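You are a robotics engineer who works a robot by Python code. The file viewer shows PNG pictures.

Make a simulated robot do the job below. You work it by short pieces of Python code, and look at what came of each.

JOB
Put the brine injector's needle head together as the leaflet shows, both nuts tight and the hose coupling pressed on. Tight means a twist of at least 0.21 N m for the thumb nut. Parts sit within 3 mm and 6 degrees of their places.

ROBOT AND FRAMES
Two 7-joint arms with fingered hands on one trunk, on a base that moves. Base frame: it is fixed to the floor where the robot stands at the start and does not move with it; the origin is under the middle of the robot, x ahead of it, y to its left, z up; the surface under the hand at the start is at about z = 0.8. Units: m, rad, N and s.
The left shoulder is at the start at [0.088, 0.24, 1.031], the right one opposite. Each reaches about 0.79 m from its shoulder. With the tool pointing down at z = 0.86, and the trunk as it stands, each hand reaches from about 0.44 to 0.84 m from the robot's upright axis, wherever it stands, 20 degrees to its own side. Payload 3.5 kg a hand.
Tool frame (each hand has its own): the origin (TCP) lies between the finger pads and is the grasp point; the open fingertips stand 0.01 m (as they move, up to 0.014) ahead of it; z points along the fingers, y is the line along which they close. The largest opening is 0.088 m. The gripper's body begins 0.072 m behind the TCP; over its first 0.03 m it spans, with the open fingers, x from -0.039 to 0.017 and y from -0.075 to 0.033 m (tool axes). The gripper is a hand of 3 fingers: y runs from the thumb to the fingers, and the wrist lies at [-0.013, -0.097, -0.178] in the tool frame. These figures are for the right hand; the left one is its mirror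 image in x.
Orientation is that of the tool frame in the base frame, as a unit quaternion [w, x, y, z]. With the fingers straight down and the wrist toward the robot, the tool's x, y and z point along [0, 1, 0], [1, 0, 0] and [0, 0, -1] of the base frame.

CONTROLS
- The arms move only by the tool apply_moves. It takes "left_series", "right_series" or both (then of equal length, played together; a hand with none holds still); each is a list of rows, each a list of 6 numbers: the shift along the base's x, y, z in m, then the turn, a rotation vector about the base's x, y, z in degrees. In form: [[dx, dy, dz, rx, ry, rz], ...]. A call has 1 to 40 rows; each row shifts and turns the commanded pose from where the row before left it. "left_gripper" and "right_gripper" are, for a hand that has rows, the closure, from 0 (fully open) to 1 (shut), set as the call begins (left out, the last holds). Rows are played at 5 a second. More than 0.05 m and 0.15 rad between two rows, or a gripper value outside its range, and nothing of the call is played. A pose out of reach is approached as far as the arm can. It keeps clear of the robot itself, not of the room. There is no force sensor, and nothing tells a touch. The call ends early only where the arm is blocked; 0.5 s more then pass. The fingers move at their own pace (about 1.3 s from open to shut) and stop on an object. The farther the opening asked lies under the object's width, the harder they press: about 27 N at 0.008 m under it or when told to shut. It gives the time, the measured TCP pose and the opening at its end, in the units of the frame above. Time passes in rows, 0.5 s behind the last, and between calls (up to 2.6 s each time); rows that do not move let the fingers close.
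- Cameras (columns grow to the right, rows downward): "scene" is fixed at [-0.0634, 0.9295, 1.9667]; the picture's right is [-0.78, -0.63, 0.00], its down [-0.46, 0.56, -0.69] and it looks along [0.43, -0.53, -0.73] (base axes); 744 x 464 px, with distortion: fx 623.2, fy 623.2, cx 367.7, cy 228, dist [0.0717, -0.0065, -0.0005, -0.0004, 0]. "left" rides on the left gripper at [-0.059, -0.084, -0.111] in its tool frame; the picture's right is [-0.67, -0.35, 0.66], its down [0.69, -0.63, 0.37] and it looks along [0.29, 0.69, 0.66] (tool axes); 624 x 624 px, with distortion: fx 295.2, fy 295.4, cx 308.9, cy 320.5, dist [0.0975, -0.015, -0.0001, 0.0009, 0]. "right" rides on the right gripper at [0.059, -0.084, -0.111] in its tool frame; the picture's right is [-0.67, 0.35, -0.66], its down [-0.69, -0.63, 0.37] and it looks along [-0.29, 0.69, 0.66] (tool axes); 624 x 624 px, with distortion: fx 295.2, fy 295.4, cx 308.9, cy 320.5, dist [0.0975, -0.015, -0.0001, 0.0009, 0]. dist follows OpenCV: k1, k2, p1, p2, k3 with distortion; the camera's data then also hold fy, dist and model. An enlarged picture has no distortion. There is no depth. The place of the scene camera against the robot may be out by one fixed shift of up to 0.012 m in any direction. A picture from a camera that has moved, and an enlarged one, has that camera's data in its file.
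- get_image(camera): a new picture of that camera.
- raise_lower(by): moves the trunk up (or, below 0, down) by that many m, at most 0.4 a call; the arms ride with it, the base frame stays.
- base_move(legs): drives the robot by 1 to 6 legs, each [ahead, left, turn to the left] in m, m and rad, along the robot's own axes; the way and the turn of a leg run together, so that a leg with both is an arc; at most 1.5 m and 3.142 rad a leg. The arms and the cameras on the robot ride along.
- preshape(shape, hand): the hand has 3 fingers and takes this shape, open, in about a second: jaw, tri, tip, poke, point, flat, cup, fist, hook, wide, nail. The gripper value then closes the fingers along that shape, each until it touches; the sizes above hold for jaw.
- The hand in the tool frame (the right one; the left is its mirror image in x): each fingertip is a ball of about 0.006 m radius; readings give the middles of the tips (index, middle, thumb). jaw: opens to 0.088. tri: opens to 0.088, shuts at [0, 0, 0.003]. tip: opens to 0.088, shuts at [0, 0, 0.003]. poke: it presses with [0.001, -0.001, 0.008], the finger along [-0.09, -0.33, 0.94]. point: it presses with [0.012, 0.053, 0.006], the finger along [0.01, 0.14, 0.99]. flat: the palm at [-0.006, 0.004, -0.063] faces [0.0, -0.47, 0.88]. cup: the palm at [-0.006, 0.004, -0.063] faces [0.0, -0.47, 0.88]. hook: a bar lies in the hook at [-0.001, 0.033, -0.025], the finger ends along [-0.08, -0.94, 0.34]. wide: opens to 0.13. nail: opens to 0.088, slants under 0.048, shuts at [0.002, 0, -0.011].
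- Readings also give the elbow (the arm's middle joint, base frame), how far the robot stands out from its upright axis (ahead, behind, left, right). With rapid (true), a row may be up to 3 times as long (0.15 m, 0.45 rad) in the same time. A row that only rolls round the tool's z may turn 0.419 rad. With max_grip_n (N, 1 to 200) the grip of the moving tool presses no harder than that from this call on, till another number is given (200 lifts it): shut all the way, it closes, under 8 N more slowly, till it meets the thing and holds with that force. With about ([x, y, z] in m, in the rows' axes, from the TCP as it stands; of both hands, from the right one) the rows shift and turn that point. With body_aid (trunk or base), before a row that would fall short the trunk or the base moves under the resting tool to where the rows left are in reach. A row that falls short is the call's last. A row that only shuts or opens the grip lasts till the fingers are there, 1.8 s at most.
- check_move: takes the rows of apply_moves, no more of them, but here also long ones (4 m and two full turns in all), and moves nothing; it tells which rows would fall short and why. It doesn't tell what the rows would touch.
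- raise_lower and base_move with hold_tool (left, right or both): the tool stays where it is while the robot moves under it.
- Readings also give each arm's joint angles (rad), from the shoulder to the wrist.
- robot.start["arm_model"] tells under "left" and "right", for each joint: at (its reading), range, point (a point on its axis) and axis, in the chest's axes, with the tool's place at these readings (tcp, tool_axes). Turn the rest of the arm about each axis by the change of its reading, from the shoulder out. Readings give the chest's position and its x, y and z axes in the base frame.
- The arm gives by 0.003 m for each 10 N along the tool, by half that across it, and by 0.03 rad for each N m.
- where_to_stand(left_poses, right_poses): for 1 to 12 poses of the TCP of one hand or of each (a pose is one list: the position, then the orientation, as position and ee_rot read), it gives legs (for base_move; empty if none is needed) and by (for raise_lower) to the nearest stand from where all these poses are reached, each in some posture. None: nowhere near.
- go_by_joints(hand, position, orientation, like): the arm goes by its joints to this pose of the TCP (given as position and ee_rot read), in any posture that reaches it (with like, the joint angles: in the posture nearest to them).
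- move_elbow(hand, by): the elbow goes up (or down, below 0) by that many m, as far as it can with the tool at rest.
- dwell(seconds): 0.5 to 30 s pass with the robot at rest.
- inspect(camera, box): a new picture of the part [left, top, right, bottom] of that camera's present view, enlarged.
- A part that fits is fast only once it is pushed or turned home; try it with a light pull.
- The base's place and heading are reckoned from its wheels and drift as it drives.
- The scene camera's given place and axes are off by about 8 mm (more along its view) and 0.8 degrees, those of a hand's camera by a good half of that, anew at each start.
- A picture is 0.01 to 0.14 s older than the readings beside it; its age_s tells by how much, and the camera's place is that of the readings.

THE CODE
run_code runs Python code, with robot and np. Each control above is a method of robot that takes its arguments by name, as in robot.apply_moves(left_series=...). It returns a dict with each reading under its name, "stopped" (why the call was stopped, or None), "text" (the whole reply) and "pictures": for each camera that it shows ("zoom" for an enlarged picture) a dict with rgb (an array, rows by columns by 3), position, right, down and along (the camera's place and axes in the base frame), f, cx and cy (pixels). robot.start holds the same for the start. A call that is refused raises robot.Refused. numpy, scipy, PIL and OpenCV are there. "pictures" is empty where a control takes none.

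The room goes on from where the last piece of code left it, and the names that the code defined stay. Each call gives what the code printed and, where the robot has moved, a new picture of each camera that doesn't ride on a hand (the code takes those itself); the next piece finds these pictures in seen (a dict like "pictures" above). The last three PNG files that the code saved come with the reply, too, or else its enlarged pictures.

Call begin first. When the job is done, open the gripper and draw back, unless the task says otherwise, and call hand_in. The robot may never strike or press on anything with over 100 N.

Request:
begin()

```text
The code runs in /workdir/runs/start0.
time_s: 0.0
left_position: [0.3667, 0.4062, 1.1099]
left_ee_rot: [0.0, 0.707, 0.707, -0.002]
left_width: 0.0875
left_shape: jaw
left_fingertips: [[-0.005, 0.0488, 0.002], [0.0087, 0.0501, 0.0034], [-0.0002, -0.0505, 0.0009]]
left_joint angles: [-0.325, 1.674, 1.508, 2.016, 2.552, -2.176, 1.295]
left_elbow: [0.097, 0.5371, 1.0909]
right_position: [0.468, -0.0111, 1.2132]
right_ee_rot: [-0.001, 0.708, 0.707, -0.001]
right_width: 0.0873
right_shape: jaw
right_fingertips: [[0.0045, 0.0498, 0.0025], [-0.0092, 0.0497, 0.0034], [0.0004, -0.0499, 0.0011]]
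right_joint angles: [2.686, 0.857, -1.395, 1.518, 2.505, -2.084, 1.962]
right_elbow: [0.2973, -0.2872, 1.2937]
trunk travel left (down, up): [-0.125, 0.33]
robot x, y, heading: [-0.002, -0.0017, 0.003]
stands out: [0.531, 0.238, 0.605, 0.344]
chest position: [0.0586, 0.0012, 1.0383]
chest axes: [[0.9587, -0.0004, -0.2844], [0.0, 1.0, -0.0015], [0.2844, 0.0014, 0.9587]]
at 0 s; pictures: scene
```

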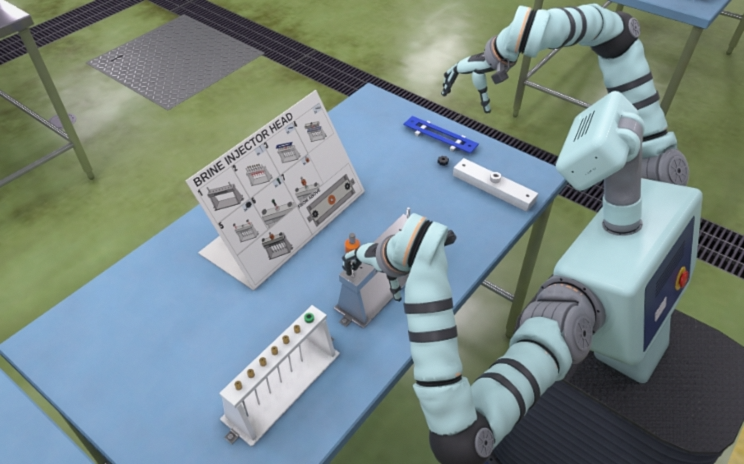

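```python
import json
from PIL import Image
print({k:(v if k not in('pictures','arm_model') else '') for k,v in robot.start.items()})
print(robot.start['arm_model'])
r=robot.inspect(camera='scene',box=[180,85,375,295])
print(r['text'])
Image.fromarray(r['pictures']['zoom']['rgb']).save('a.png')
for c in ['left','right']:
    r=robot.get_image(camera=c)
    Image.fromarray(r['pictures'][c]['rgb']).save(c+'.png')
    print({k:v for k,v in r['pictures'][c].items() if k!='rgb'})
```

```text
{'stopped': None, 'text': 'time_s: 0.0\nleft_position: [0.3667, 0.4062, 1.1099]\nleft_ee_rot: [0.0, 0.707, 0.707, -0.002]\nleft_width: 0.0875\nleft_shape: jaw\nleft_fingertips: [[-0.005, 0.0488, 0.002], [0.0087, 0.0501, 0.0034], [-0.0002, -0.0505, 0.0009]]\nleft_joint angles: [-0.325, 1.674, 1.508, 2.016, 2.552, -2.176, 1.295]\nleft_elbow: [0.097, 0.5371, 1.0909]\nright_position: [0.468, -0.0111, 1.2132]\nright_ee_rot: [-0.001, 0.708, 0.707, -0.001]\nright_width: 0.0873\nright_shape: jaw\nright_fingertips: [[0.0045, 0.0498, 0.0025], [-0.0092, 0.0497, 0.0034], [0.0004, -0.0499, 0.0011]]\nright_joint angles: [2.686, 0.857, -1.395, 1.518, 2.505, -2.084, 1.962]\nright_elbow: [0.2973, -0.2872, 1.2937]\ntrunk travel left (down, up): [-0.125, 0.33]\nrobot x, y, heading: [-0.002, -0.0017, 0.003]\nstands out: [0.531, 0.238, 0.605, 0.344]\nchest position: [0.0586, 0.0012, 1.0383]\nchest axes: [[0.9587, -0.0004, -0.2844], [0.0, 1.0, -0.0015], [0.2844, 0.0014, 0.9587]]', 'time_s': 0.0, 'left_position': [0.3667, 0.4062, 1.1099], 'left_ee_rot': [0.0, 0.707, 0.707, -0.002], 'left_width': 0.0875, 'left_shape': 'jaw', 'left_fingertips': [[-0.005, 0.0488, 0.002], [0.0087, 0.0501, 0.0034], [-0.0002, -0.0505, 0.0009]], 'left_joint angles': [-0.325, 1.674, 1.508, 2.016, 2.552, -2.176, 1.295], 'left_elbow': [0.097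, 0.5371, 1.0909], 'right_position': [0.468, -0.0111, 1.2132], 'right_ee_rot': [-0.001, 0.708, 0.707, -0.001], 'right_width': 0.0873, 'right_shape': 'jaw', 'right_fingertips': [[0.0045, 0.0498, 0.0025], [-0.0092, 0.0497, 0.0034], [0.0004, -0.0499, 0.0011]], 'right_joint angles': [2.686, 0.857, -1.395, 1.518, 2.505, -2.084, 1.962], 'right_elbow': [0.2973, -0.2872, 1.2937], 'trunk travel left (down, up)': [-0.125, 0.33], 'robot x, y, heading': [-0.002, -0.0017, 0.003], 'stands out': [0.531, 0.238, 0.605, 0.344], 'chest position': [0.0586, 0.0012, 1.0383], 'chest axes': [[0.9587, -0.0004, -0.2844], [0.0, 1.0, -0.0015], [0.2844, 0.0014, 0.9587]], 'pictures': '', 'arm_model': ''}
{'left': {'at': [-0.32533, 1.67342, 1.50744, 2.01586, 2.55202, -2.17625, 1.29503], 'range': [[-1.15192, 2.96706], [-0.40143, 2.56563], [-2.56563, 2.56563], [0.03491, 2.51327], [-2.86234, 2.86234], [-2.86234, 2.86234], [-3.00197, 3.00197]], 'point': [[0.0364, 0.1715, 0.0007], [0.03, 0.2386, 0.0018], [0.0243, 0.3282, 0.0121], [0.0216, 0.5348, 0.0627], [0.0576, 0.5138, 0.1491], [0.1278, 0.4164, 0.302], [0.172, 0.4164, 0.2693]], 'axis': [[0.0013, -0.9549, -0.2969], [0.9485, 0.0953, -0.3022], [0.0635, -0.9915, -0.1134], [0.9269, 0.1007, -0.3616], [-0.3612, 0.5011, -0.7864], [-0.8969, -0.2356, -0.3742], [-0.8049, -0.0013, 0.5934]], 'slides': [False, False, False, False, False, False, False], 'tcp': [0.2714, 0.404, 0.1592], 'tool_axes': [[-0.0005, 1.0, 0.0015], [0.9583, 0.0, 0.2857], [0.2857, 0.0015, -0.9583]]}, 'right': {'at': [2.68693, 0.85748, -1.39417, 1.51879, 2.50385, -2.08392, 1.96227], 'range': [[-1.15192, 2.96706], [-0.40143, 2.56563], [-2.56563, 2.56563], [0.03491, 2.51327], [-2.86234, 2.86234], [-2.86234, 2.86234], [-3.00197, 3.00197]], 'point': [[0.0365, -0.1745, 0.0003], [0.0452, -0.2308, 0.0363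], [0.0786, -0.2562, 0.1163], [0.1586, -0.2877, 0.3109], [0.1773, -0.211, 0.3654], [0.1946, -0.0278, 0.4278], [0.2389, -0.0277, 0.3952]], 'axis': [[-0.0005, -0.9558, 0.2942], [0.8998, -0.1288, -0.4169], [0.37, -0.2811, 0.8855], [-0.9264, -0.0402, 0.3744], [0.0888, 0.9429, 0.3211], [0.8776, 0.3291, 0.3487], [0.8052, 0.001, -0.593]], 'slides': [False, False, False, False, False, False, False], 'tcp': [0.3383, -0.0148, 0.2852], 'tool_axes': [[0.0005, 1.0, 0.0023], [0.9582, -0.0011, 0.2862], [0.2862, 0.0021, -0.9582]]}}
2.21 times; it has an f, cx and cy of its own
{'position': array([0.2831, 0.349 , 1.2225]), 'right': array([-0.3502, -0.6698, -0.6547]), 'down': array([-0.6309,  0.6854, -0.3637]), 'along': array([ 0.6923,  0.2857, -0.6626]), 'f': 295.2, 'cx': 308.9, 'cy': 320.5, 'fy': 295.4, 'dist': array([ 0.0975, -0.015 , -0.0001,  0.0009,  0.    ]), 'model': 'radial', 'age_s': 0.025}
{'position': array([0.3826, 0.0479, 1.3237]), 'right': array([ 0.3481, -0.67  ,  0.6557]), 'down': array([-0.631 , -0.6847, -0.3647]), 'along': array([ 0.6932, -0.2869, -0.6611]), 'f': 295.2, 'cx': 308.9, 'cy': 320.5, 'fy': 295.4, 'dist': array([ 0.0975, -0.015 , -0.0001,  0.0009,  0.    ]), 'model': 'radial', 'age_s': 0.026}
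at 0 s; pictures: a.png, left.png, right.png
```

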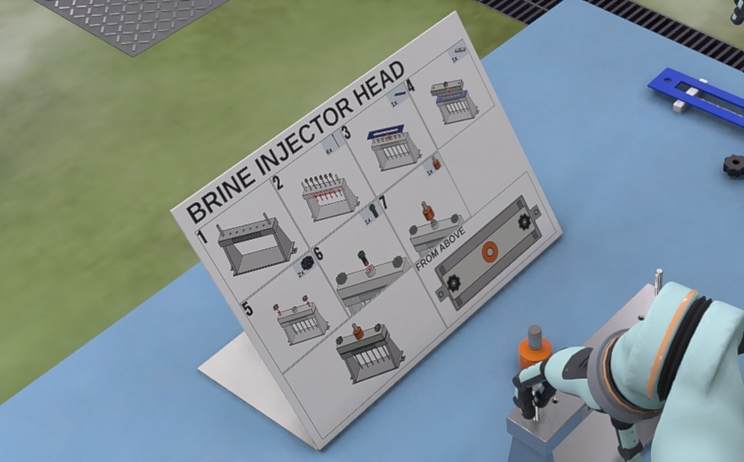

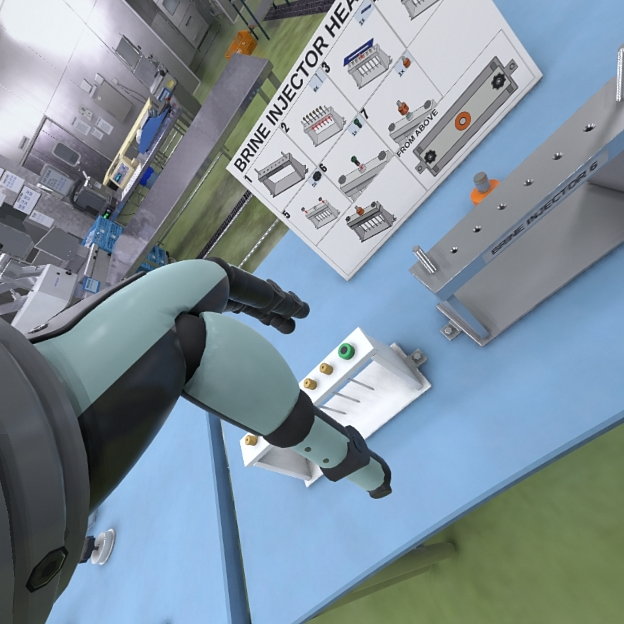

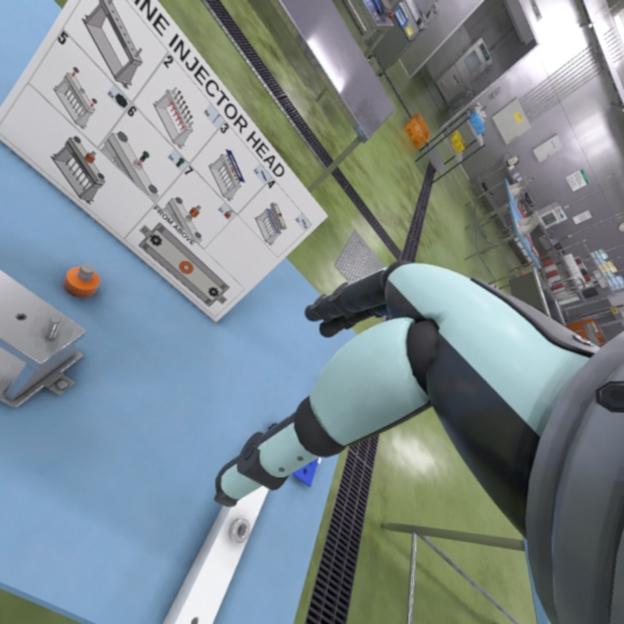

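```python
def zoom(cam,box,name=None):
    r=robot.inspect(camera=cam,box=[int(b) for b in box])
    p=r['pictures']['zoom']
    if name: Image.fromarray(p['rgb']).save(name)
    return p
p=zoom('left',[230,90,380,240],'a.png'); print(p['rgb'].shape,p['f'])
p=zoom('left',[310,0,460,150],'b.png')
p=zoom('left',[320,110,470,260],'c.png')
```

```text
(624, 624, 3) 1244.1
at 0 s; pictures: a.png, b.png, c.png
```

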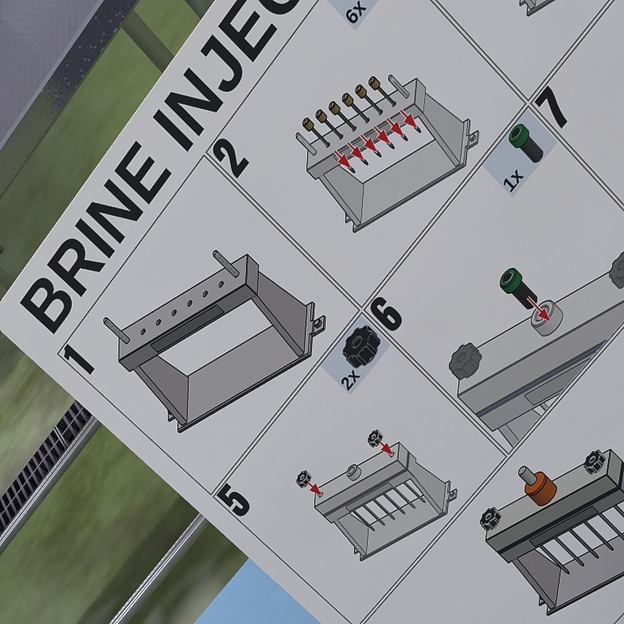

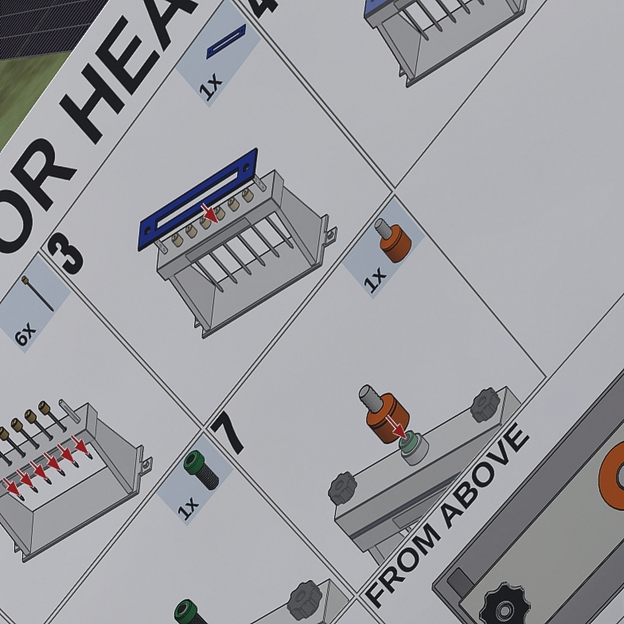

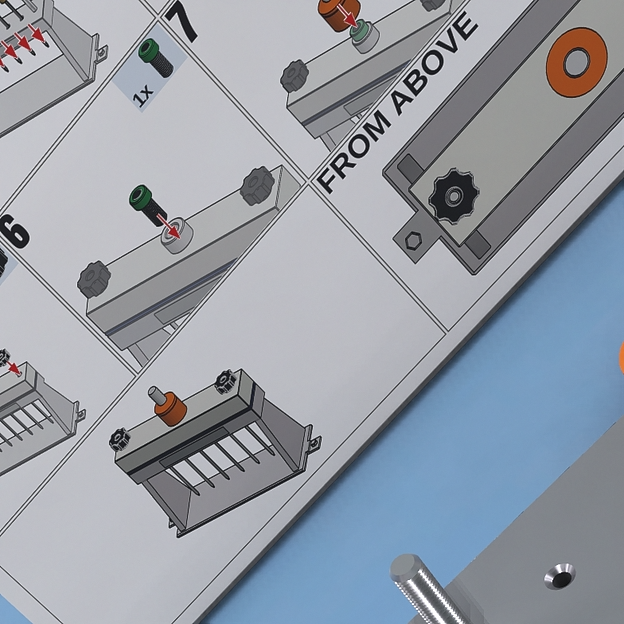

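```python
p=zoom('right',[230,160,334,264],'a.png')
p=zoom('scene',[390,100,560,220],'b.png')
p=zoom('scene',[200,290,380,450],'c.png')
```

```text
at 0 s; pictures: a.png, b.png, c.png
```

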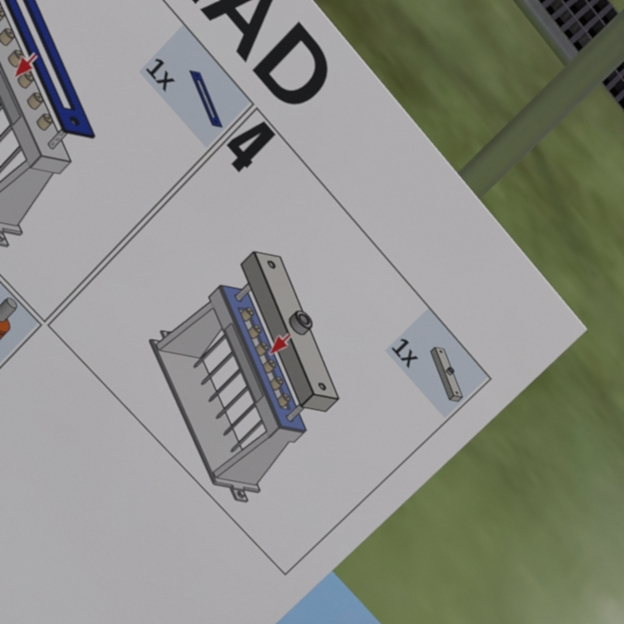

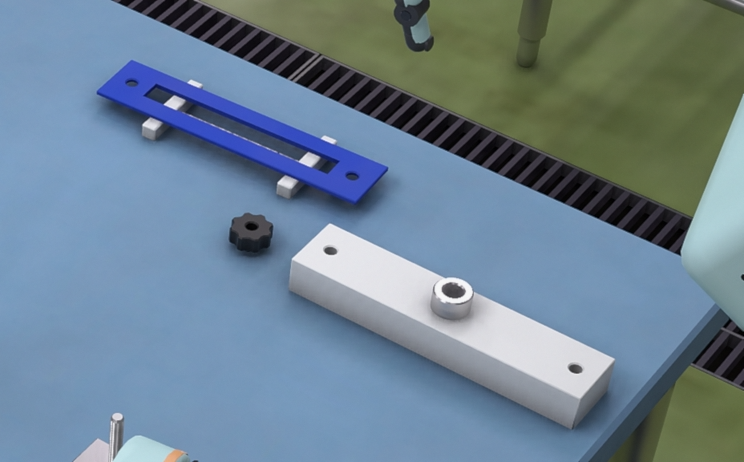

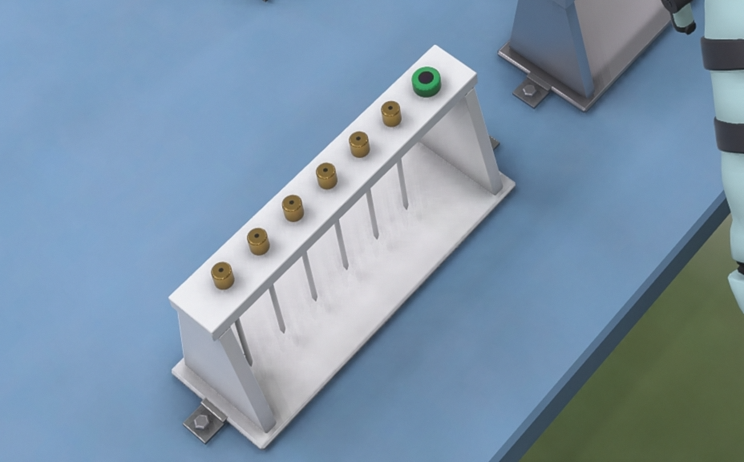

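```python
import time, cv2
from scipy.spatial.transform import Rotation as Rot
np.set_printoptions(precision=4,suppress=True,linewidth=150)
def K_of(p):
    return np.array([[p['f'],0,p['cx']],[0,p.get('fy',p['f']),p['cy']],[0,0,1.]])
def Rc(p):
    M=np.array([p['right'],p['down'],p['along']],float).T
    U,S,Vt=np.linalg.svd(M); return U@Vt
def ray(p,uv):
    d=p.get('dist',None)
    if d is None: d=np.zeros(5)
    n=cv2.undistortPoints(np.array(uv,float).reshape(1,1,2),K_of(p),np.array(d,float)).ravel()
    v=Rc(p)@np.array([n[0],n[1],1.]); return np.array(p['position'],float),v/np.linalg.norm(v)
def onz(p,uv,z):
    o,v=ray(p,uv); return o+v*(z-o[2])/v[2]
def proj(p,X):
    X=np.array(X,float).reshape(-1,3)
    d=p.get('dist',None)
    if d is None: d=np.zeros(5)
    Xc=(X-np.array(p['position']))@Rc(p)
    uv,_=cv2.projectPoints(Xc,np.zeros(3),np.zeros(3),K_of(p),np.array(d,float))
    return uv.reshape(-1,2).squeeze()
def tri(obs):
    A=np.zeros((3,3));b=np.zeros(3);rs=[]
    for p,uv in obs:
        o,v=ray(p,uv);M=np.eye(3)-np.outer(v,v);A+=M;b+=M@o;rs.append((o,M))
    X=np.linalg.solve(A,b)
    return X,np.array([np.linalg.norm(M@(X-o)) for o,M in rs])
S0=robot.start['pictures']['scene']
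print({k:v for k,v in S0.items() if k!='rgb'})
L0=robot.get_image(camera='left')['pictures']['left']
R0=robot.get_image(camera='right')['pictures']['right']
print('green',tri([(S0,(309.5,317)),(L0,(346,350))]))
print('needle1',tri([(S0,(297,328.5)),(L0,(326,368))]))
print('needle6',tri([(S0,(238,385)),(L0,(250,439))]))
print('coupling top',tri([(S0,(352.5,236)),(L0,(480,176)),(R0,(86,271))]))
print('stud R top',tri([(S0,(408,208)),(R0,(57,323))]))
print('manifold port',tri([(S0,(495.5,175.5)),(R0,(241,531))]))
for n,uv in dict(nut=(442.5,160),gask1=(412,120),gask2=(469,145),man1=(465,165),man2=(528,195),tablec=(365,83),tablec2=(0,347),tablec3=(565,178)).items():
    print(n,onz(S0,uv,0.8),onz(S0,uv,0.83))
```

```text
{'position': array([-0.0634,  0.9295,  1.9667]), 'right': array([-0.7754, -0.6315,  0.    ]), 'down': array([-0.4591,  0.5638, -0.6865]), 'along': array([ 0.4335, -0.5323, -0.7271]), 'f': 623.2, 'cx': 367.7, 'cy': 228.0, 'fy': 623.2, 'dist': array([ 0.0717, -0.0065, -0.0005, -0.0004,  0.    ]), 'model': 'radial', 'age_s': 0.052}
green (array([0.4832, 0.4433, 0.9499]), array([0.0035, 0.0035]))
needle1 (array([0.4848, 0.4778, 0.9484]), array([0.0038, 0.0038]))
needle6 (array([0.488 , 0.6308, 0.9428]), array([0.0053, 0.0053]))
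coupling top (array([0.6055, 0.1772, 0.874 ]), array([0.0073, 0.0068, 0.0042]))
stud R top (array([0.4896, 0.1151, 0.996 ]), array([0.0044, 0.0044]))
manifold port (array([ 0.4524, -0.2118,  0.8823]), array([0.0101, 0.0101]))
nut [ 0.6352 -0.2676  0.8   ] [ 0.6172 -0.2368  0.83  ]
gask1 [ 0.8146 -0.3639  0.8   ] [ 0.792  -0.3306  0.83  ]
gask2 [ 0.6132 -0.3721  0.8   ] [ 0.5958 -0.3386  0.83  ]
man1 [ 0.5733 -0.2897  0.8   ] [ 0.5569 -0.2584  0.83  ]
man2 [ 0.3742 -0.2925  0.8   ] [ 0.363  -0.2611  0.83  ]
tablec [ 1.0523 -0.4266  0.8   ] [ 1.0237 -0.3917  0.83  ]
tablec2 [1.0199 0.8421 0.8   ] [0.992  0.8443 0.83  ]
tablec3 [ 0.3293 -0.4163  0.8   ] [ 0.3192 -0.3817  0.83  ]
at 0 s; pictures: none, as the robot has not moved
```

```python
LAST={'r':robot.start}
def q2R(q): return Rot.from_quat([q[1],q[2],q[3],q[0]]).as_matrix()
def R2q(R):
    q=Rot.from_matrix(R).as_quat(); return [float(q[3]),float(q[0]),float(q[1]),float(q[2])]
RD=np.array([[0,1,0],[1,0,0],[0,0,-1.]]).T
def Rz(d): return Rot.from_euler('z',d,degrees=True).as_matrix()
def Rx(d): return Rot.from_euler('x',d,degrees=True).as_matrix()
def Ry(d): return Rot.from_euler('y',d,degrees=True).as_matrix()
def pose(h,r=None):
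    r=r or LAST['r']; return np.array(r[h+'_position'],float),q2R(r[h+'_ee_rot'])
def upd(r):
    if 'left_position' in r: LAST['r']=r
    if r.get('stopped'): print('STOPPED:',r['stopped'])
    return r
def rows_between(p0,R0_,p1,R1,step=0.04,astep=7.5,n=None):
    dp=np.array(p1)-p0; rv=Rot.from_matrix(R1@R0_.T).as_rotvec(degrees=True)
    if n is None: n=max(1,int(np.ceil(np.linalg.norm(dp)/step)),int(np.ceil(np.linalg.norm(rv)/astep)))
    return [list(map(float,np.r_[dp/n,rv/n])) for _ in range(n)]
def play(h,rows,grip=None,**kw):
    r=None
    for i in range(0,len(rows),40):
        a={h+'_series':rows[i:i+40]}
        if grip is not None: a[h+'_gripper']=float(grip)
        r=upd(robot.apply_moves(**a,**kw))
        if r.get('stopped'): break
    return r
def goto(h,p,R=None,step=0.04,astep=7.5,grip=None,**kw):
    p0,R0_=pose(h)
    if R is None: R=R0_
    r=play(h,rows_between(p0,R0_,p,R,step,astep),grip,**kw)
    return r
def st(h):
    r=LAST['r'];p,R=pose(h)
    print(h,'p',p,'rv vs down',Rot.from_matrix(R@RD.T).as_rotvec(degrees=True).round(2),'w',r[h+'_width'],'q',r[h+'_joint angles'],'elb',r[h+'_elbow'])
def snap(c,name=None):
    r=robot.get_image(camera=c); p=r['pictures'][c]
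    if name: Image.fromarray(p['rgb']).save(name)
    return p
r=goto('left',[0.40,0.45,1.22],RD)
print(r['text']); st('left')
L1=snap('left','a.png')
print(robot.get_image(camera='left')['text'])
```

```text
time_s: 1.4
left_position: [0.4012, 0.4513, 1.2208]
left_ee_rot: [0.0, 0.708, 0.707, -0.003]
left_width: 0.0875
left_shape: jaw
left_fingertips: [[-0.005, 0.0488, 0.002], [0.0087, 0.0501, 0.0034], [-0.0002, -0.0505, 0.0009]]
left_joint angles: [-0.283, 1.976, 1.564, 1.429, 2.688, -2.44, 1.206]
left_elbow: [0.1468, 0.506, 1.1637]
right_position: [0.4679, -0.0113, 1.2131]
right_ee_rot: [0.0, 0.708, 0.707, -0.001]
right_width: 0.0873
right_shape: jaw
right_fingertips: [[0.0045, 0.0498, 0.0025], [-0.0092, 0.0497, 0.0034], [0.0004, -0.0499, 0.0011]]
right_joint angles: [2.688, 0.857, -1.395, 1.518, 2.506, -2.086, 1.963]
right_elbow: [0.2973, -0.2872, 1.2937]
left joints allow a turn about the tool's z of: [0.349, -0.698]
trunk travel left (down, up): [-0.125, 0.33]
robot x, y, heading: [-0.002, -0.0017, 0.003]
stands out: [0.531, 0.238, 0.571, 0.344]
chest position: [0.0588, 0.0011, 1.0382]
chest axes: [[0.9586, -0.0004, -0.2847], [0.0, 1.0, -0.0014], [0.2847, 0.0013, 0.9586]]
left p [0.4012 0.4513 1.2208] rv vs down [-0.24  0.24 -0.08] w 0.0875 q [-0.283, 1.976, 1.564, 1.429, 2.688, -2.44, 1.206] elb [0.1468, 0.506, 1.1637]
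taken
at 1 s; pictures: scene, a.png
```

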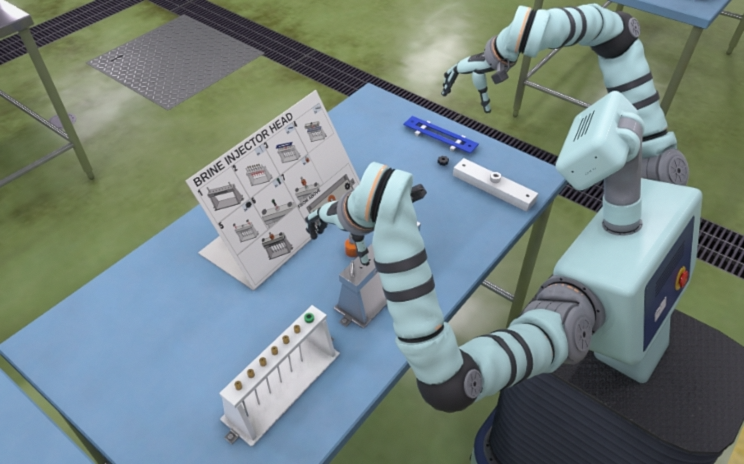

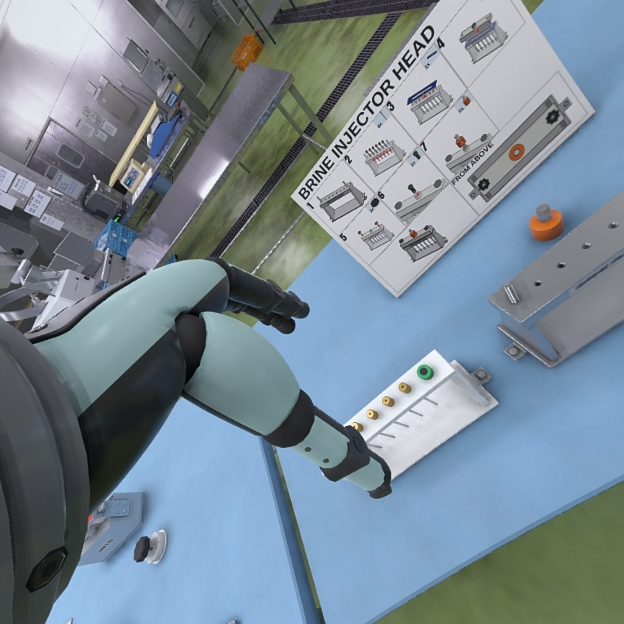

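```python
p0,R0_=pose('right')
rows=rows_between(p0,R0_,[0.45,-0.42,1.12],RD)
print(robot.check_move(right_series=rows)['text'])
r=play('right',rows); st('right')
R1=snap('right','a.png')
print(r['text'])
```

```text
every row is in reach
right fingertips at the last pose, as now bent (base frame): [[0.498, -0.417, 1.119], [0.499, -0.431, 1.118], [0.399, -0.422, 1.12]]
right p [ 0.449  -0.4213  1.1218] rv vs down [0.24 0.08 0.  ] w 0.0874 q [2.241, 2.012, -1.295, 1.869, 2.368, -1.847, 0.986] elb [0.1227, -0.5195, 1.1402]
time_s: 4.6
left_position: [0.3995, 0.4507, 1.2216]
left_ee_rot: [0.0, 0.708, 0.706, 0.001]
left_width: 0.0875
left_shape: jaw
left_fingertips: [[-0.005, 0.0488, 0.002], [0.0087, 0.0501, 0.0034], [-0.0002, -0.0505, 0.0009]]
left_joint angles: [-0.284, 1.974, 1.564, 1.431, 2.677, -2.431, 1.196]
left_elbow: [0.1468, 0.506, 1.1637]
right_position: [0.449, -0.4213, 1.1218]
right_ee_rot: [-0.002, 0.707, 0.707, 0.001]
right_width: 0.0874
right_shape: jaw
right_fingertips: [[0.0045, 0.0498, 0.0025], [-0.0092, 0.0497, 0.0034], [0.0004, -0.0499, 0.0011]]
right_joint angles: [2.241, 2.012, -1.295, 1.869, 2.368, -1.847, 0.986]
right_elbow: [0.1227, -0.5195, 1.1402]
right joints allow a turn about the tool's z of: [1.047, -0.698]
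trunk travel left (down, up): [-0.125, 0.33]
robot x, y, heading: [-0.002, -0.0017, 0.003]
stands out: [0.512, 0.238, 0.569, 0.589]
chest position: [0.0581, -0.0008, 1.0388]
chest axes: [[0.9588, 0.0, -0.284], [0.0001, 1.0, 0.0001], [0.284, -0.0001, 0.9588]]
at 5 s; pictures: scene, a.png
```

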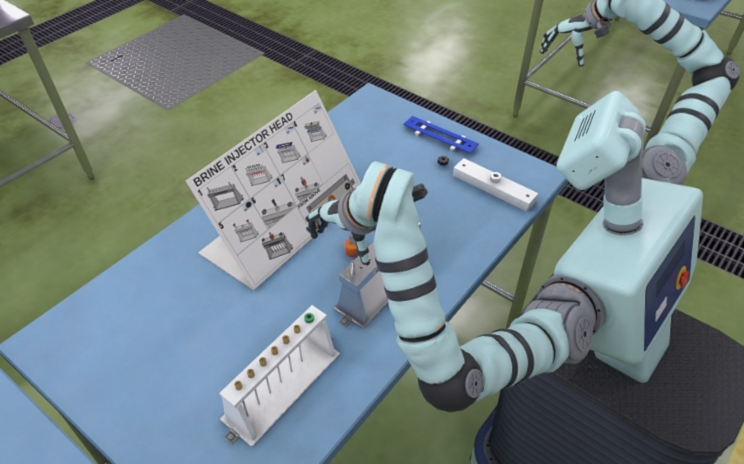

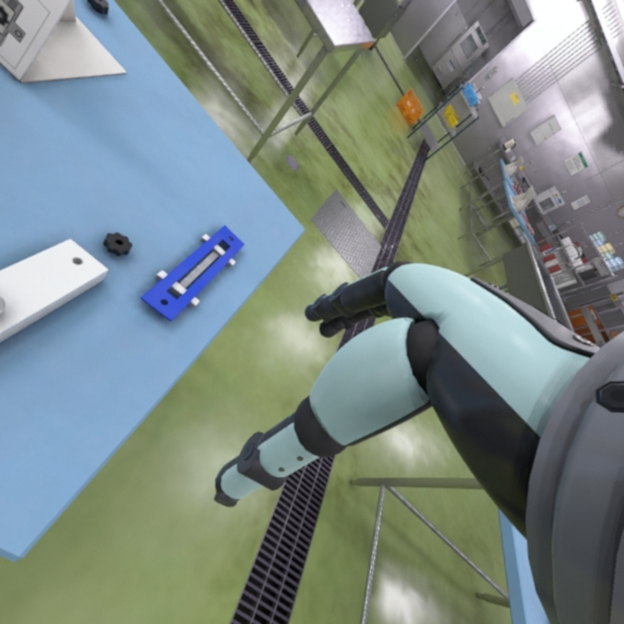

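```python
print(onz(R1,(98,5),0.81), onz(R1,(118,243),0.815), onz(R1,(126,72),0.8), onz(R1,(22,81),0.8),onz(R1,(304,230),0.8),onz(R1,(18,558),0.8))
print(tri([(S0,(442.5,160)),(R1,(118,243))]))
print(tri([(S0,(365,83)),(R1,(304,230))]))
p0,R0_=pose('right')
rows=rows_between(p0,R0_,[0.62,-0.30,1.15],Rz(25)@RD)
print(robot.check_move(right_series=rows)['text'])
r=play('right',rows); st('right')
R2=snap('right','a.png')
```

```text
[0.9877 0.109  0.81  ] [ 0.6362 -0.2313  0.815 ] [0.9312 0.0046 0.8   ] [0.7432 0.0006 0.8   ] [ 1.043  -0.4121  0.8   ] [ 0.3423 -0.4147  0.8   ]
(array([ 0.6206, -0.2372,  0.8319]), array([0.0039, 0.0039]))
(array([ 1.0401, -0.4131,  0.8069]), array([0.0044, 0.0044]))
every row is in reach
right fingertips at the last pose, as now bent (base frame): [[0.662, -0.275, 1.147], [0.669, -0.287, 1.146], [0.574, -0.322, 1.148]]
right p [ 0.6196 -0.3006  1.1504] rv vs down [-0.16 -0.16 24.91] w 0.0874 q [2.229, 1.351, -1.326, 1.222, 2.388, -1.705, 0.524] elb [0.2952, -0.4319, 1.1839]
at 7 s; pictures: scene, a.png
```

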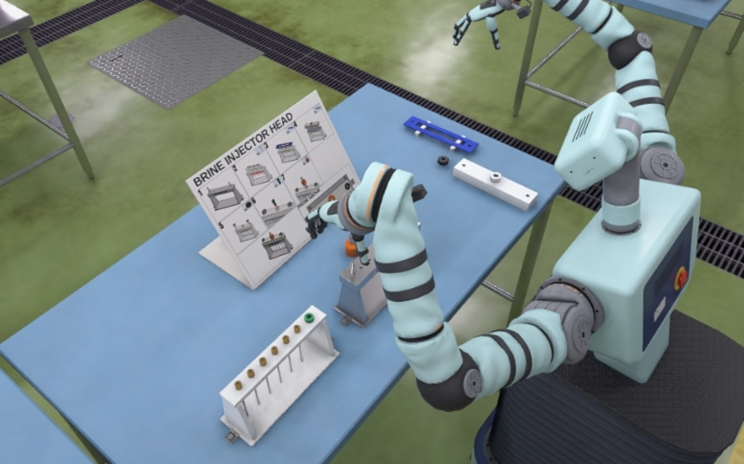

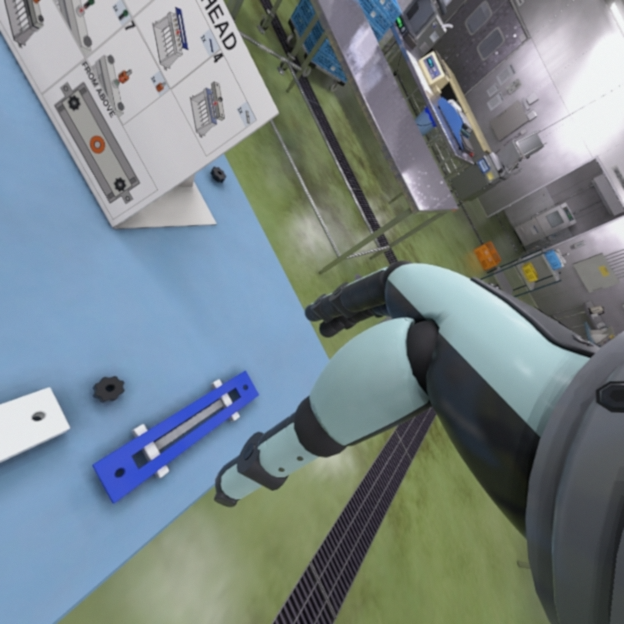

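```python
print('nut2',tri([(R1,(98,5)),(R2,(218,175))]))
print('nut1',tri([(R1,(118,243)),(R2,(108,388))]))
print('leaf BR',tri([(R0,(217,321)),(R2,(113,226)),(L0,(543,76)),(L1,(595,113))]))
print('leaf TR',tri([(R0,(327,217)),(R2,(278,113))]))
print('leaf BL',tri([(L0,(347,280)),(L1,(397,297)),(S0,(253,289))]))
print('leaf TL',tri([(L0,(226,166)),(L1,(291,197)),(S0,(185.5,181))]))
AM=robot.start['arm_model']
def fk_chest(h,q):
    m=AM[h]; R=np.eye(3); t=np.zeros(3); pts=[]; axs=[]
    for i in range(7):
        a=np.array(m['axis'][i]);a=a/np.linalg.norm(a); c=np.array(m['point'][i])
        pts.append(R@c+t); axs.append(R@a)
        Ri=Rot.from_rotvec(a*(q[i]-m['at'][i])).as_matrix()
        t=t+R@(c-Ri@c); R=R@Ri
    return R@np.array(m['tcp'])+t, R@np.array(m['tool_axes']).T, np.array(pts), np.array(axs)
def chest(r=None):
    r=r or LAST['r']; return np.array(r['chest position']),np.array(r['chest axes']).T
def fk(h,q,ch=None):
    c,C=ch or chest(); p,R,pts,axs=fk_chest(h,q); return C@p+c,C@R,pts@C.T+c,axs@C.T
for h in ['left','right']:
    p,R,pts,_=fk(h,LAST['r'][h+'_joint angles']); print(p,pose(h)[0]); print(pts)
CAMT={'left':np.array([-0.059,-0.084,-0.111]),'right':np.array([0.059,-0.084,-0.111])}
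for h,P,rr in [('right',R2,LAST['r']),('left',L0,robot.start),('right',R0,robot.start)]:
    p,R=pose(h,rr); print(R.T@(P['position']-p)); print((R.T@Rc(P)).T)
print([ (n,onz(S0,uv,0)) for n,uv in dict(leg1=(515,115),leg2=(92,178),drain1=(480,130),drain2=(700,235),hatch=(165,108),hatch2=(262,55),leg3=(680,110),ourleg=(510,335)).items()])
```

```text
nut2 (array([0.982 , 0.1074, 0.8137]), array([0.0022, 0.0022]))
nut1 (array([ 0.6312, -0.2314,  0.8212]), array([0.0021, 0.0021]))
leaf BR (array([ 0.731 , -0.0011,  0.805 ]), array([0.0021, 0.0024, 0.0028, 0.0018]))
leaf TR (array([ 0.8819, -0.0003,  1.0606]), array([0.0017, 0.0017]))
leaf BL (array([0.7021, 0.4098, 0.8259]), array([0.0012, 0.0034, 0.0023]))
leaf TL (array([0.8552, 0.4125, 1.0691]), array([0.0017, 0.0031, 0.0023]))
[0.3961 0.4496 1.2239] [0.4006 0.4504 1.2215]
[[0.0941 0.1716 1.0266]
 [0.0891 0.2388 1.0289]
 [0.1018 0.3219 1.0622]
 [0.1459 0.5046 1.1618]
 [0.196  0.51   1.2434]
 [0.2986 0.4622 1.4014]
 [0.3318 0.4621 1.3576]]
[ 0.6153 -0.3025  1.1538] [ 0.6196 -0.3006  1.1504]
[[ 0.0942 -0.1744  1.0264]
 [ 0.118  -0.2324  1.0511]
 [ 0.1661 -0.2992  1.0883]
 [ 0.2971 -0.4357  1.1855]
 [ 0.3776 -0.428   1.2372]
 [ 0.5314 -0.355   1.3308]
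 [ 0.5618 -0.341   1.2872]]
[ 0.0594 -0.0846 -0.1105]
[[-0.6703  0.3496 -0.6546]
 [-0.686  -0.6284  0.3668]
 [-0.2831  0.6949  0.661 ]]
[-0.0575 -0.0839 -0.1122]
[[-0.668  -0.3484  0.6576]
 [ 0.6864 -0.6299  0.3635]
 [ 0.2876  0.6942  0.6598]]
[ 0.0589 -0.0858 -0.1103]
[[-0.6695  0.3472 -0.6567]
 [-0.6856 -0.629   0.3664]
 [-0.2859  0.6955  0.6592]]
[('leg1', array([ 1.0254, -1.62  , -0.    ])), ('leg2', array([2.2981, 0.0483, 0.    ])), ('drain1', array([ 1.0991, -1.4001, -0.    ])), ('drain2', array([-0.0033, -1.3633,  0.    ])), ('hatch', array([ 2.478, -0.51 ,  0.   ])), ('hatch2', array([ 2.4603, -1.1955, -0.    ])), ('leg3', array([ 0.3872, -2.1782,  0.    ])), ('ourleg', array([ 0.3534, -0.4201,  0.    ]))]
at 7 s; pictures: none, as the robot has not moved
```

```python
CAMR={'left':np.array([[-0.67,-0.35,0.66],[0.69,-0.63,0.37],[0.29,0.69,0.66]]).T,'right':np.array([[-0.67,0.35,-0.66],[-0.69,-0.63,0.37],[-0.29,0.69,0.66]]).T}
CAMR['left']=np.array([[-0.6685,-0.3485,0.6565],[0.686,-0.629,0.3655],[0.2858,0.695,0.660]]).T
CAMR['right']=np.diag([-1,1,1])@CAMR['left']@np.diag([-1,1,1])
for h in CAMR:
    U,S,Vt=np.linalg.svd(CAMR[h]);CAMR[h]=U@Vt
def virt(h,p,R):
    Rr=R@CAMR[h]
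    return dict(position=np.array(p)+R@CAMT[h],right=Rr[:,0],down=Rr[:,1],along=Rr[:,2],f=295.2,fy=295.4,cx=308.9,cy=320.5,dist=np.array([0.0975,-0.015,-0.0001,0.0009,0]))
polyL=np.array([(0,305),(40,325),(150,262),(225,250),(315,300),(315,335),(270,335),(315,400),(375,435),(400,485),(385,508),(320,485),(260,445),(185,410),(105,510),(85,570),(40,624),(0,624)])
MASK={}
m=np.full((624,624),255,np.uint8);cv2.fillPoly(m,[polyL],0);MASK['left']=cv2.erode(m,np.ones((9,9),np.uint8),borderValue=255)
pr=polyL.copy();pr[:,0]=np.where(pr[:,0]==0,624,617-pr[:,0])
m=np.full((624,624),255,np.uint8);cv2.fillPoly(m,[pr],0);MASK['right']=cv2.erode(m,np.ones((9,9),np.uint8),borderValue=255)
LC=np.array([[0.718,0.0,0.808],[0.718,0.415,0.808],[0.872,0.415,1.063],[0.872,0.0,1.063]])
grid=np.array([LC[0]+a*(LC[1]-LC[0])+b*(LC[3]-LC[0]) for a in np.linspace(0,1,7) for b in np.linspace(0,1,5)])
def visfrac(h,p,R,pts=grid):
    P=virt(h,p,R); Xc=(pts-P['position'])@Rc(P)
    ok=(Xc[:,2]>0.05)&(np.linalg.norm(Xc[:,:2],axis=1)<1.5*Xc[:,2])
    uv=proj(P,pts).reshape(-1,2)
    ok&=(uv>5).all(1)&(uv<618).all(1)
    u=np.clip(uv,0,623).astype(int)
    ok&=MASK[h][u[:,1],u[:,0]]>0
    return ok.mean()
def reach(h,p,R):
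    p0,R0_=pose(h); rows=rows_between(p0,R0_,p,R)
    t=robot.check_move(**{h+'_series':rows[:40]})['text']
    return t.startswith('every row'),t
CAL={'left':[],'right':[]}
rng=np.random.default_rng(0)
def calviews(h,n,box,yawr,tries=4000):
    got=0
    for k in range(tries):
        p=rng.uniform(box[0],box[1]); R=Rz(rng.uniform(*yawr))@Ry(rng.uniform(-40,15))@Rx(rng.uniform(-30,30))@RD
        if visfrac(h,p,R)<0.9: continue
        ok,t=reach(h,p,R)
        if not ok: continue
        r=goto(h,p,R)
        if r.get('stopped'): break
        upd(robot.dwell(seconds=0.5))
        P=snap(h); CAL[h].append((P,dict(LAST['r']))); st(h); got+=1
        if got>=n: break
goto('right',[0.50,-0.35,1.18],RD)
calviews('left',12,([0.45,0.15,1.13],[0.64,0.48,1.25]),(-70,20))
def sheet(ims,name,cols=4,s=312):
    rows=(len(ims)+cols-1)//cols; W=np.zeros((rows*s,cols*s,3),np.uint8)
    for i,im in enumerate(ims): W[i//cols*s:(i//cols+1)*s,i%cols*s:(i%cols+1)*s]=cv2.resize(im,(s,s),interpolation=cv2.INTER_AREA)
    Image.fromarray(W).save(name)
sheet([c[0]['rgb'] for c in CAL['left']],'a.png')
```

```text
left p [0.565  0.3927 1.1953] rv vs down [-29.92   0.99  15.12] w 0.0875 q [-0.55, 2.272, 1.368, 1.018, 2.615, -1.712, 1.089] elb [0.2171, 0.4588, 1.194]
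left p [0.4514 0.2668 1.1409] rv vs down [  9.74 -25.79  -8.02] w 0.0875 q [-0.281, 1.979, 1.407, 2.248, 1.899, -1.587, 1.346] elb [0.1481, 0.5032, 1.1599]
left p [0.4858 0.4704 1.2256] rv vs down [  6.54   3.44 -26.91] w 0.0875 q [-0.339, 2.304, 1.272, 0.805, 2.817, -2.236, 0.29] elb [0.2036, 0.4483, 1.216]
left p [0.5857 0.4287 1.212 ] rv vs down [  1.4   -9.16 -36.64] w 0.0875 q [-0.686, 2.566, 1.567, 0.344, 2.829, -2.018, -0.131] elb [0.2765, 0.3926, 1.2061]
left p [0.5522 0.3518 1.2025] rv vs down [ 25.19 -17.87 -32.25] w 0.0875 q [-0.461, 2.189, 1.447, 1.51, 2.159, -1.482, 0.218] elb [0.1928, 0.4711, 1.1881]
left p [0.4503 0.3871 1.2107] rv vs down [  4.79  -2.68 -11.13] w 0.0875 q [-0.216, 2.087, 1.375, 1.485, 2.552, -2.073, 0.908] elb [0.1657, 0.4894, 1.1822]
left p [0.4791 0.3972 1.2098] rv vs down [  0.83 -33.86 -27.22] w 0.0875 q [-0.367, 1.77, 1.454, 1.707, 2.321, -1.272, 0.209] elb [0.1143, 0.5282, 1.1119]
left p [0.471  0.3534 1.1618] rv vs down [  4.91 -34.04 -30.21] w 0.0875 q [-0.379, 1.703, 1.403, 1.972, 2.152, -1.14, 0.278] elb [0.1054, 0.5337, 1.0984]
left p [0.6226 0.4345 1.1951] rv vs down [ 12.3   -4.71 -35.99] w 0.0875 q [2.073, 1.192, -0.56, 0.693, 2.094, -2.257, 0.103] elb [0.3304, 0.4097, 1.1691]
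left p [0.5491 0.4308 1.151 ] rv vs down [ 13.71 -11.41 -25.85] w 0.0875 q [1.473, 1.651, -0.347, 1.518, 2.196, -1.841, 0.374] elb [0.2254, 0.5101, 1.1136]
left p [0.6291 0.3316 1.2421] rv vs down [ 16.01  -3.57 -39.81] w 0.0875 q [2.239, 1.012, -0.644, 0.691, 2.1, -2.337, 0.265] elb [0.3473, 0.3577, 1.2031]
left p [0.5552 0.4057 1.2147] rv vs down [ 23.9  -12.57 -37.8 ] w 0.0875 q [1.833, 1.459, -0.443, 1.37, 2.222, -2.166, 0.298] elb [0.2776, 0.4751, 1.1363]
at 34 s; pictures: scene, a.png
```

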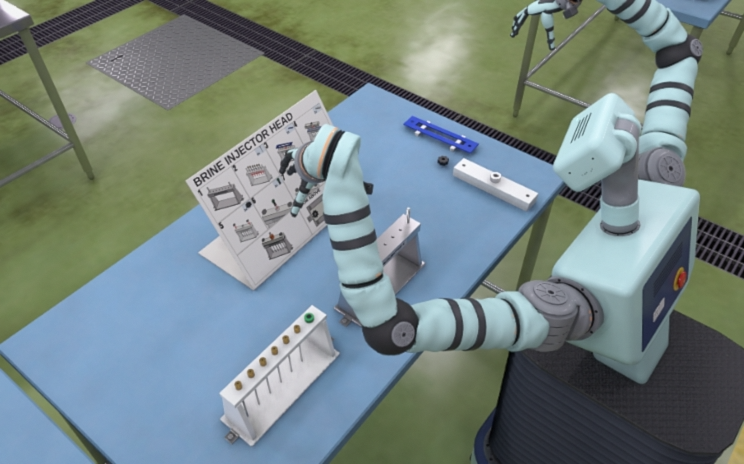

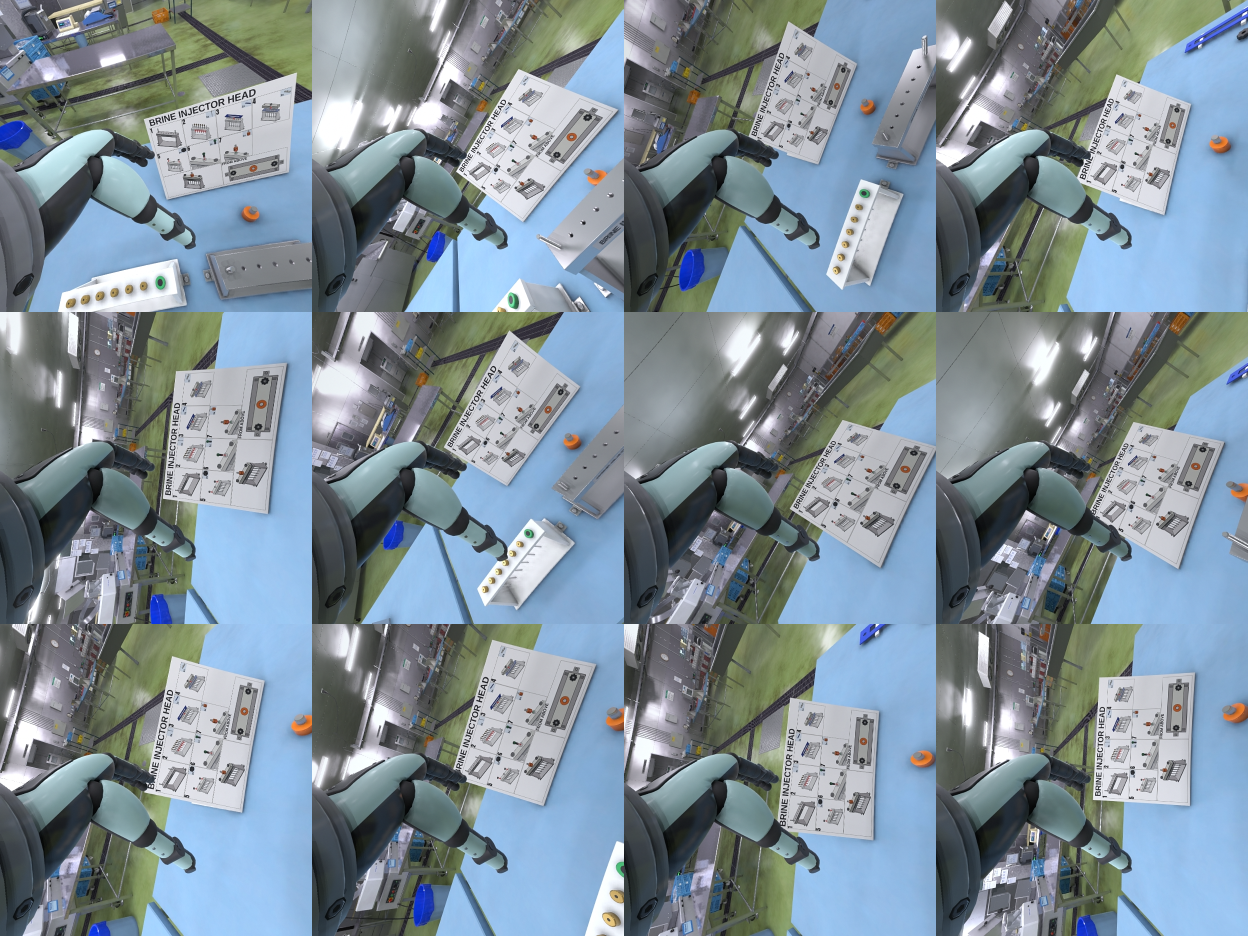

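```python
ZL=zoom('left',[300,90,580,370],'b.png')
print({k:v for k,v in ZL.items() if k!='rgb'})
goto('left',[0.48,0.55,1.15],RD); st('left')
calviews('right',14,([0.45,-0.10,1.13],[0.64,0.22,1.25]),(-20,70))
sheet([c[0]['rgb'] for c in CAL['right']],'a.png')
```

```text
{'position': array([0.4225, 0.3854, 1.2833]), 'right': array([-0.4221, -0.0579, -0.9047]), 'down': array([ 0.0092,  0.9976, -0.0682]), 'along': array([ 0.9065, -0.0372, -0.4206]), 'f': 685.2, 'cx': 27.5, 'cy': 509.4, 'age_s': 0.041}
left p [0.4812 0.5501 1.1495] rv vs down [ 0.08 -0.08  0.16] w 0.0875 q [1.534, 1.854, -0.527, 1.243, 2.389, -2.039, 0.62] elb [0.1683, 0.516, 1.136]
right p [0.5796 0.0185 1.2393] rv vs down [-25.41  -4.84  55.15] w 0.0877 q [2.52, 0.532, -1.162, 0.82, 2.264, -1.979, 0.461] elb [0.3439, -0.1955, 1.2519]
right p [0.5436 0.039  1.202 ] rv vs down [ -0.68 -28.5   52.33] w 0.0877 q [2.255, 0.935, -1.04, 1.662, 1.834, -1.276, 0.791] elb [0.3616, -0.3332, 1.1983]
right p [ 0.4739 -0.065   1.1923] rv vs down [ 9.71 -9.55 31.77] w 0.0877 q [2.365, 1.253, -1.112, 1.855, 2.251, -1.532, 1.248] elb [0.302, -0.4056, 1.2127]
right p [0.5097 0.0207 1.2142] rv vs down [ 9.84 -9.84  9.35] w 0.0877 q [2.595, 0.902, -1.339, 1.581, 2.15, -1.691, 1.745] elb [0.3148, -0.3049, 1.2689]
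right p [ 0.5549 -0.079   1.1684] rv vs down [12.85 17.79 28.17] w 0.0877 q [2.318, 0.956, -1.229, 1.175, 2.684, -1.944, 1.119] elb [0.356, -0.33, 1.2108]
right p [ 0.513  -0.0939  1.2444] rv vs down [27.3   8.44  7.13] w 0.0877 q [2.48, 1.183, -1.271, 1.422, 2.59, -1.761, 1.546] elb [0.3008, -0.3832, 1.2392]
right p [ 0.5581 -0.0943  1.1591] rv vs down [  2.34 -42.71  57.87] w 0.0877 q [1.796, 1.382, -0.827, 1.962, 1.826, -0.806, 0.265] elb [0.3021, -0.4641, 1.12]
right p [ 0.4929 -0.0963  1.1339] rv vs down [ -8.06 -38.55  60.29] w 0.0877 q [1.874, 1.489, -0.843, 2.217, 1.775, -0.972, 0.476] elb [0.2739, -0.4728, 1.1391]
right p [ 0.6166 -0.0958  1.154 ] rv vs down [-14.32 -20.19  65.22] w 0.0877 q [2.103, 1.082, -1.033, 1.456, 2.164, -1.431, 0.094] elb [0.3562, -0.3788, 1.1674]
right p [ 0.5976 -0.0783  1.1684] rv vs down [ 7.65 10.42 13.76] w 0.0877 q [2.416, 0.899, -1.405, 1.122, 2.477, -1.827, 1.206] elb [0.349, -0.3091, 1.2318]
right p [0.474  0.0208 1.188 ] rv vs down [ -7.06 -25.66  34.72] w 0.0877 q [2.571, 1.004, -1.306, 1.934, 1.871, -1.508, 1.412] elb [0.3086, -0.3337, 1.2663]
right p [ 0.535  -0.0553  1.1793] rv vs down [-20.08 -16.94  28.68] w 0.0877 q [2.552, 1.028, -1.408, 1.763, 1.993, -1.693, 1.211] elb [0.3127, -0.3381, 1.258]
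right p [0.5116 0.0524 1.1332] rv vs down [10.56  4.39 -7.15] w 0.0877 q [2.644, 0.731, -1.593, 1.489, 2.351, -1.669, 2.004] elb [0.3211, -0.2513, 1.2747]
right p [0.4702 0.0348 1.1789] rv vs down [ -4.12 -28.01  22.16] w 0.0877 q [2.66, 0.927, -1.407, 1.972, 1.808, -1.607, 1.789] elb [0.3015, -0.3053, 1.2818]
at 67 s; pictures: scene, b.png, a.png
```

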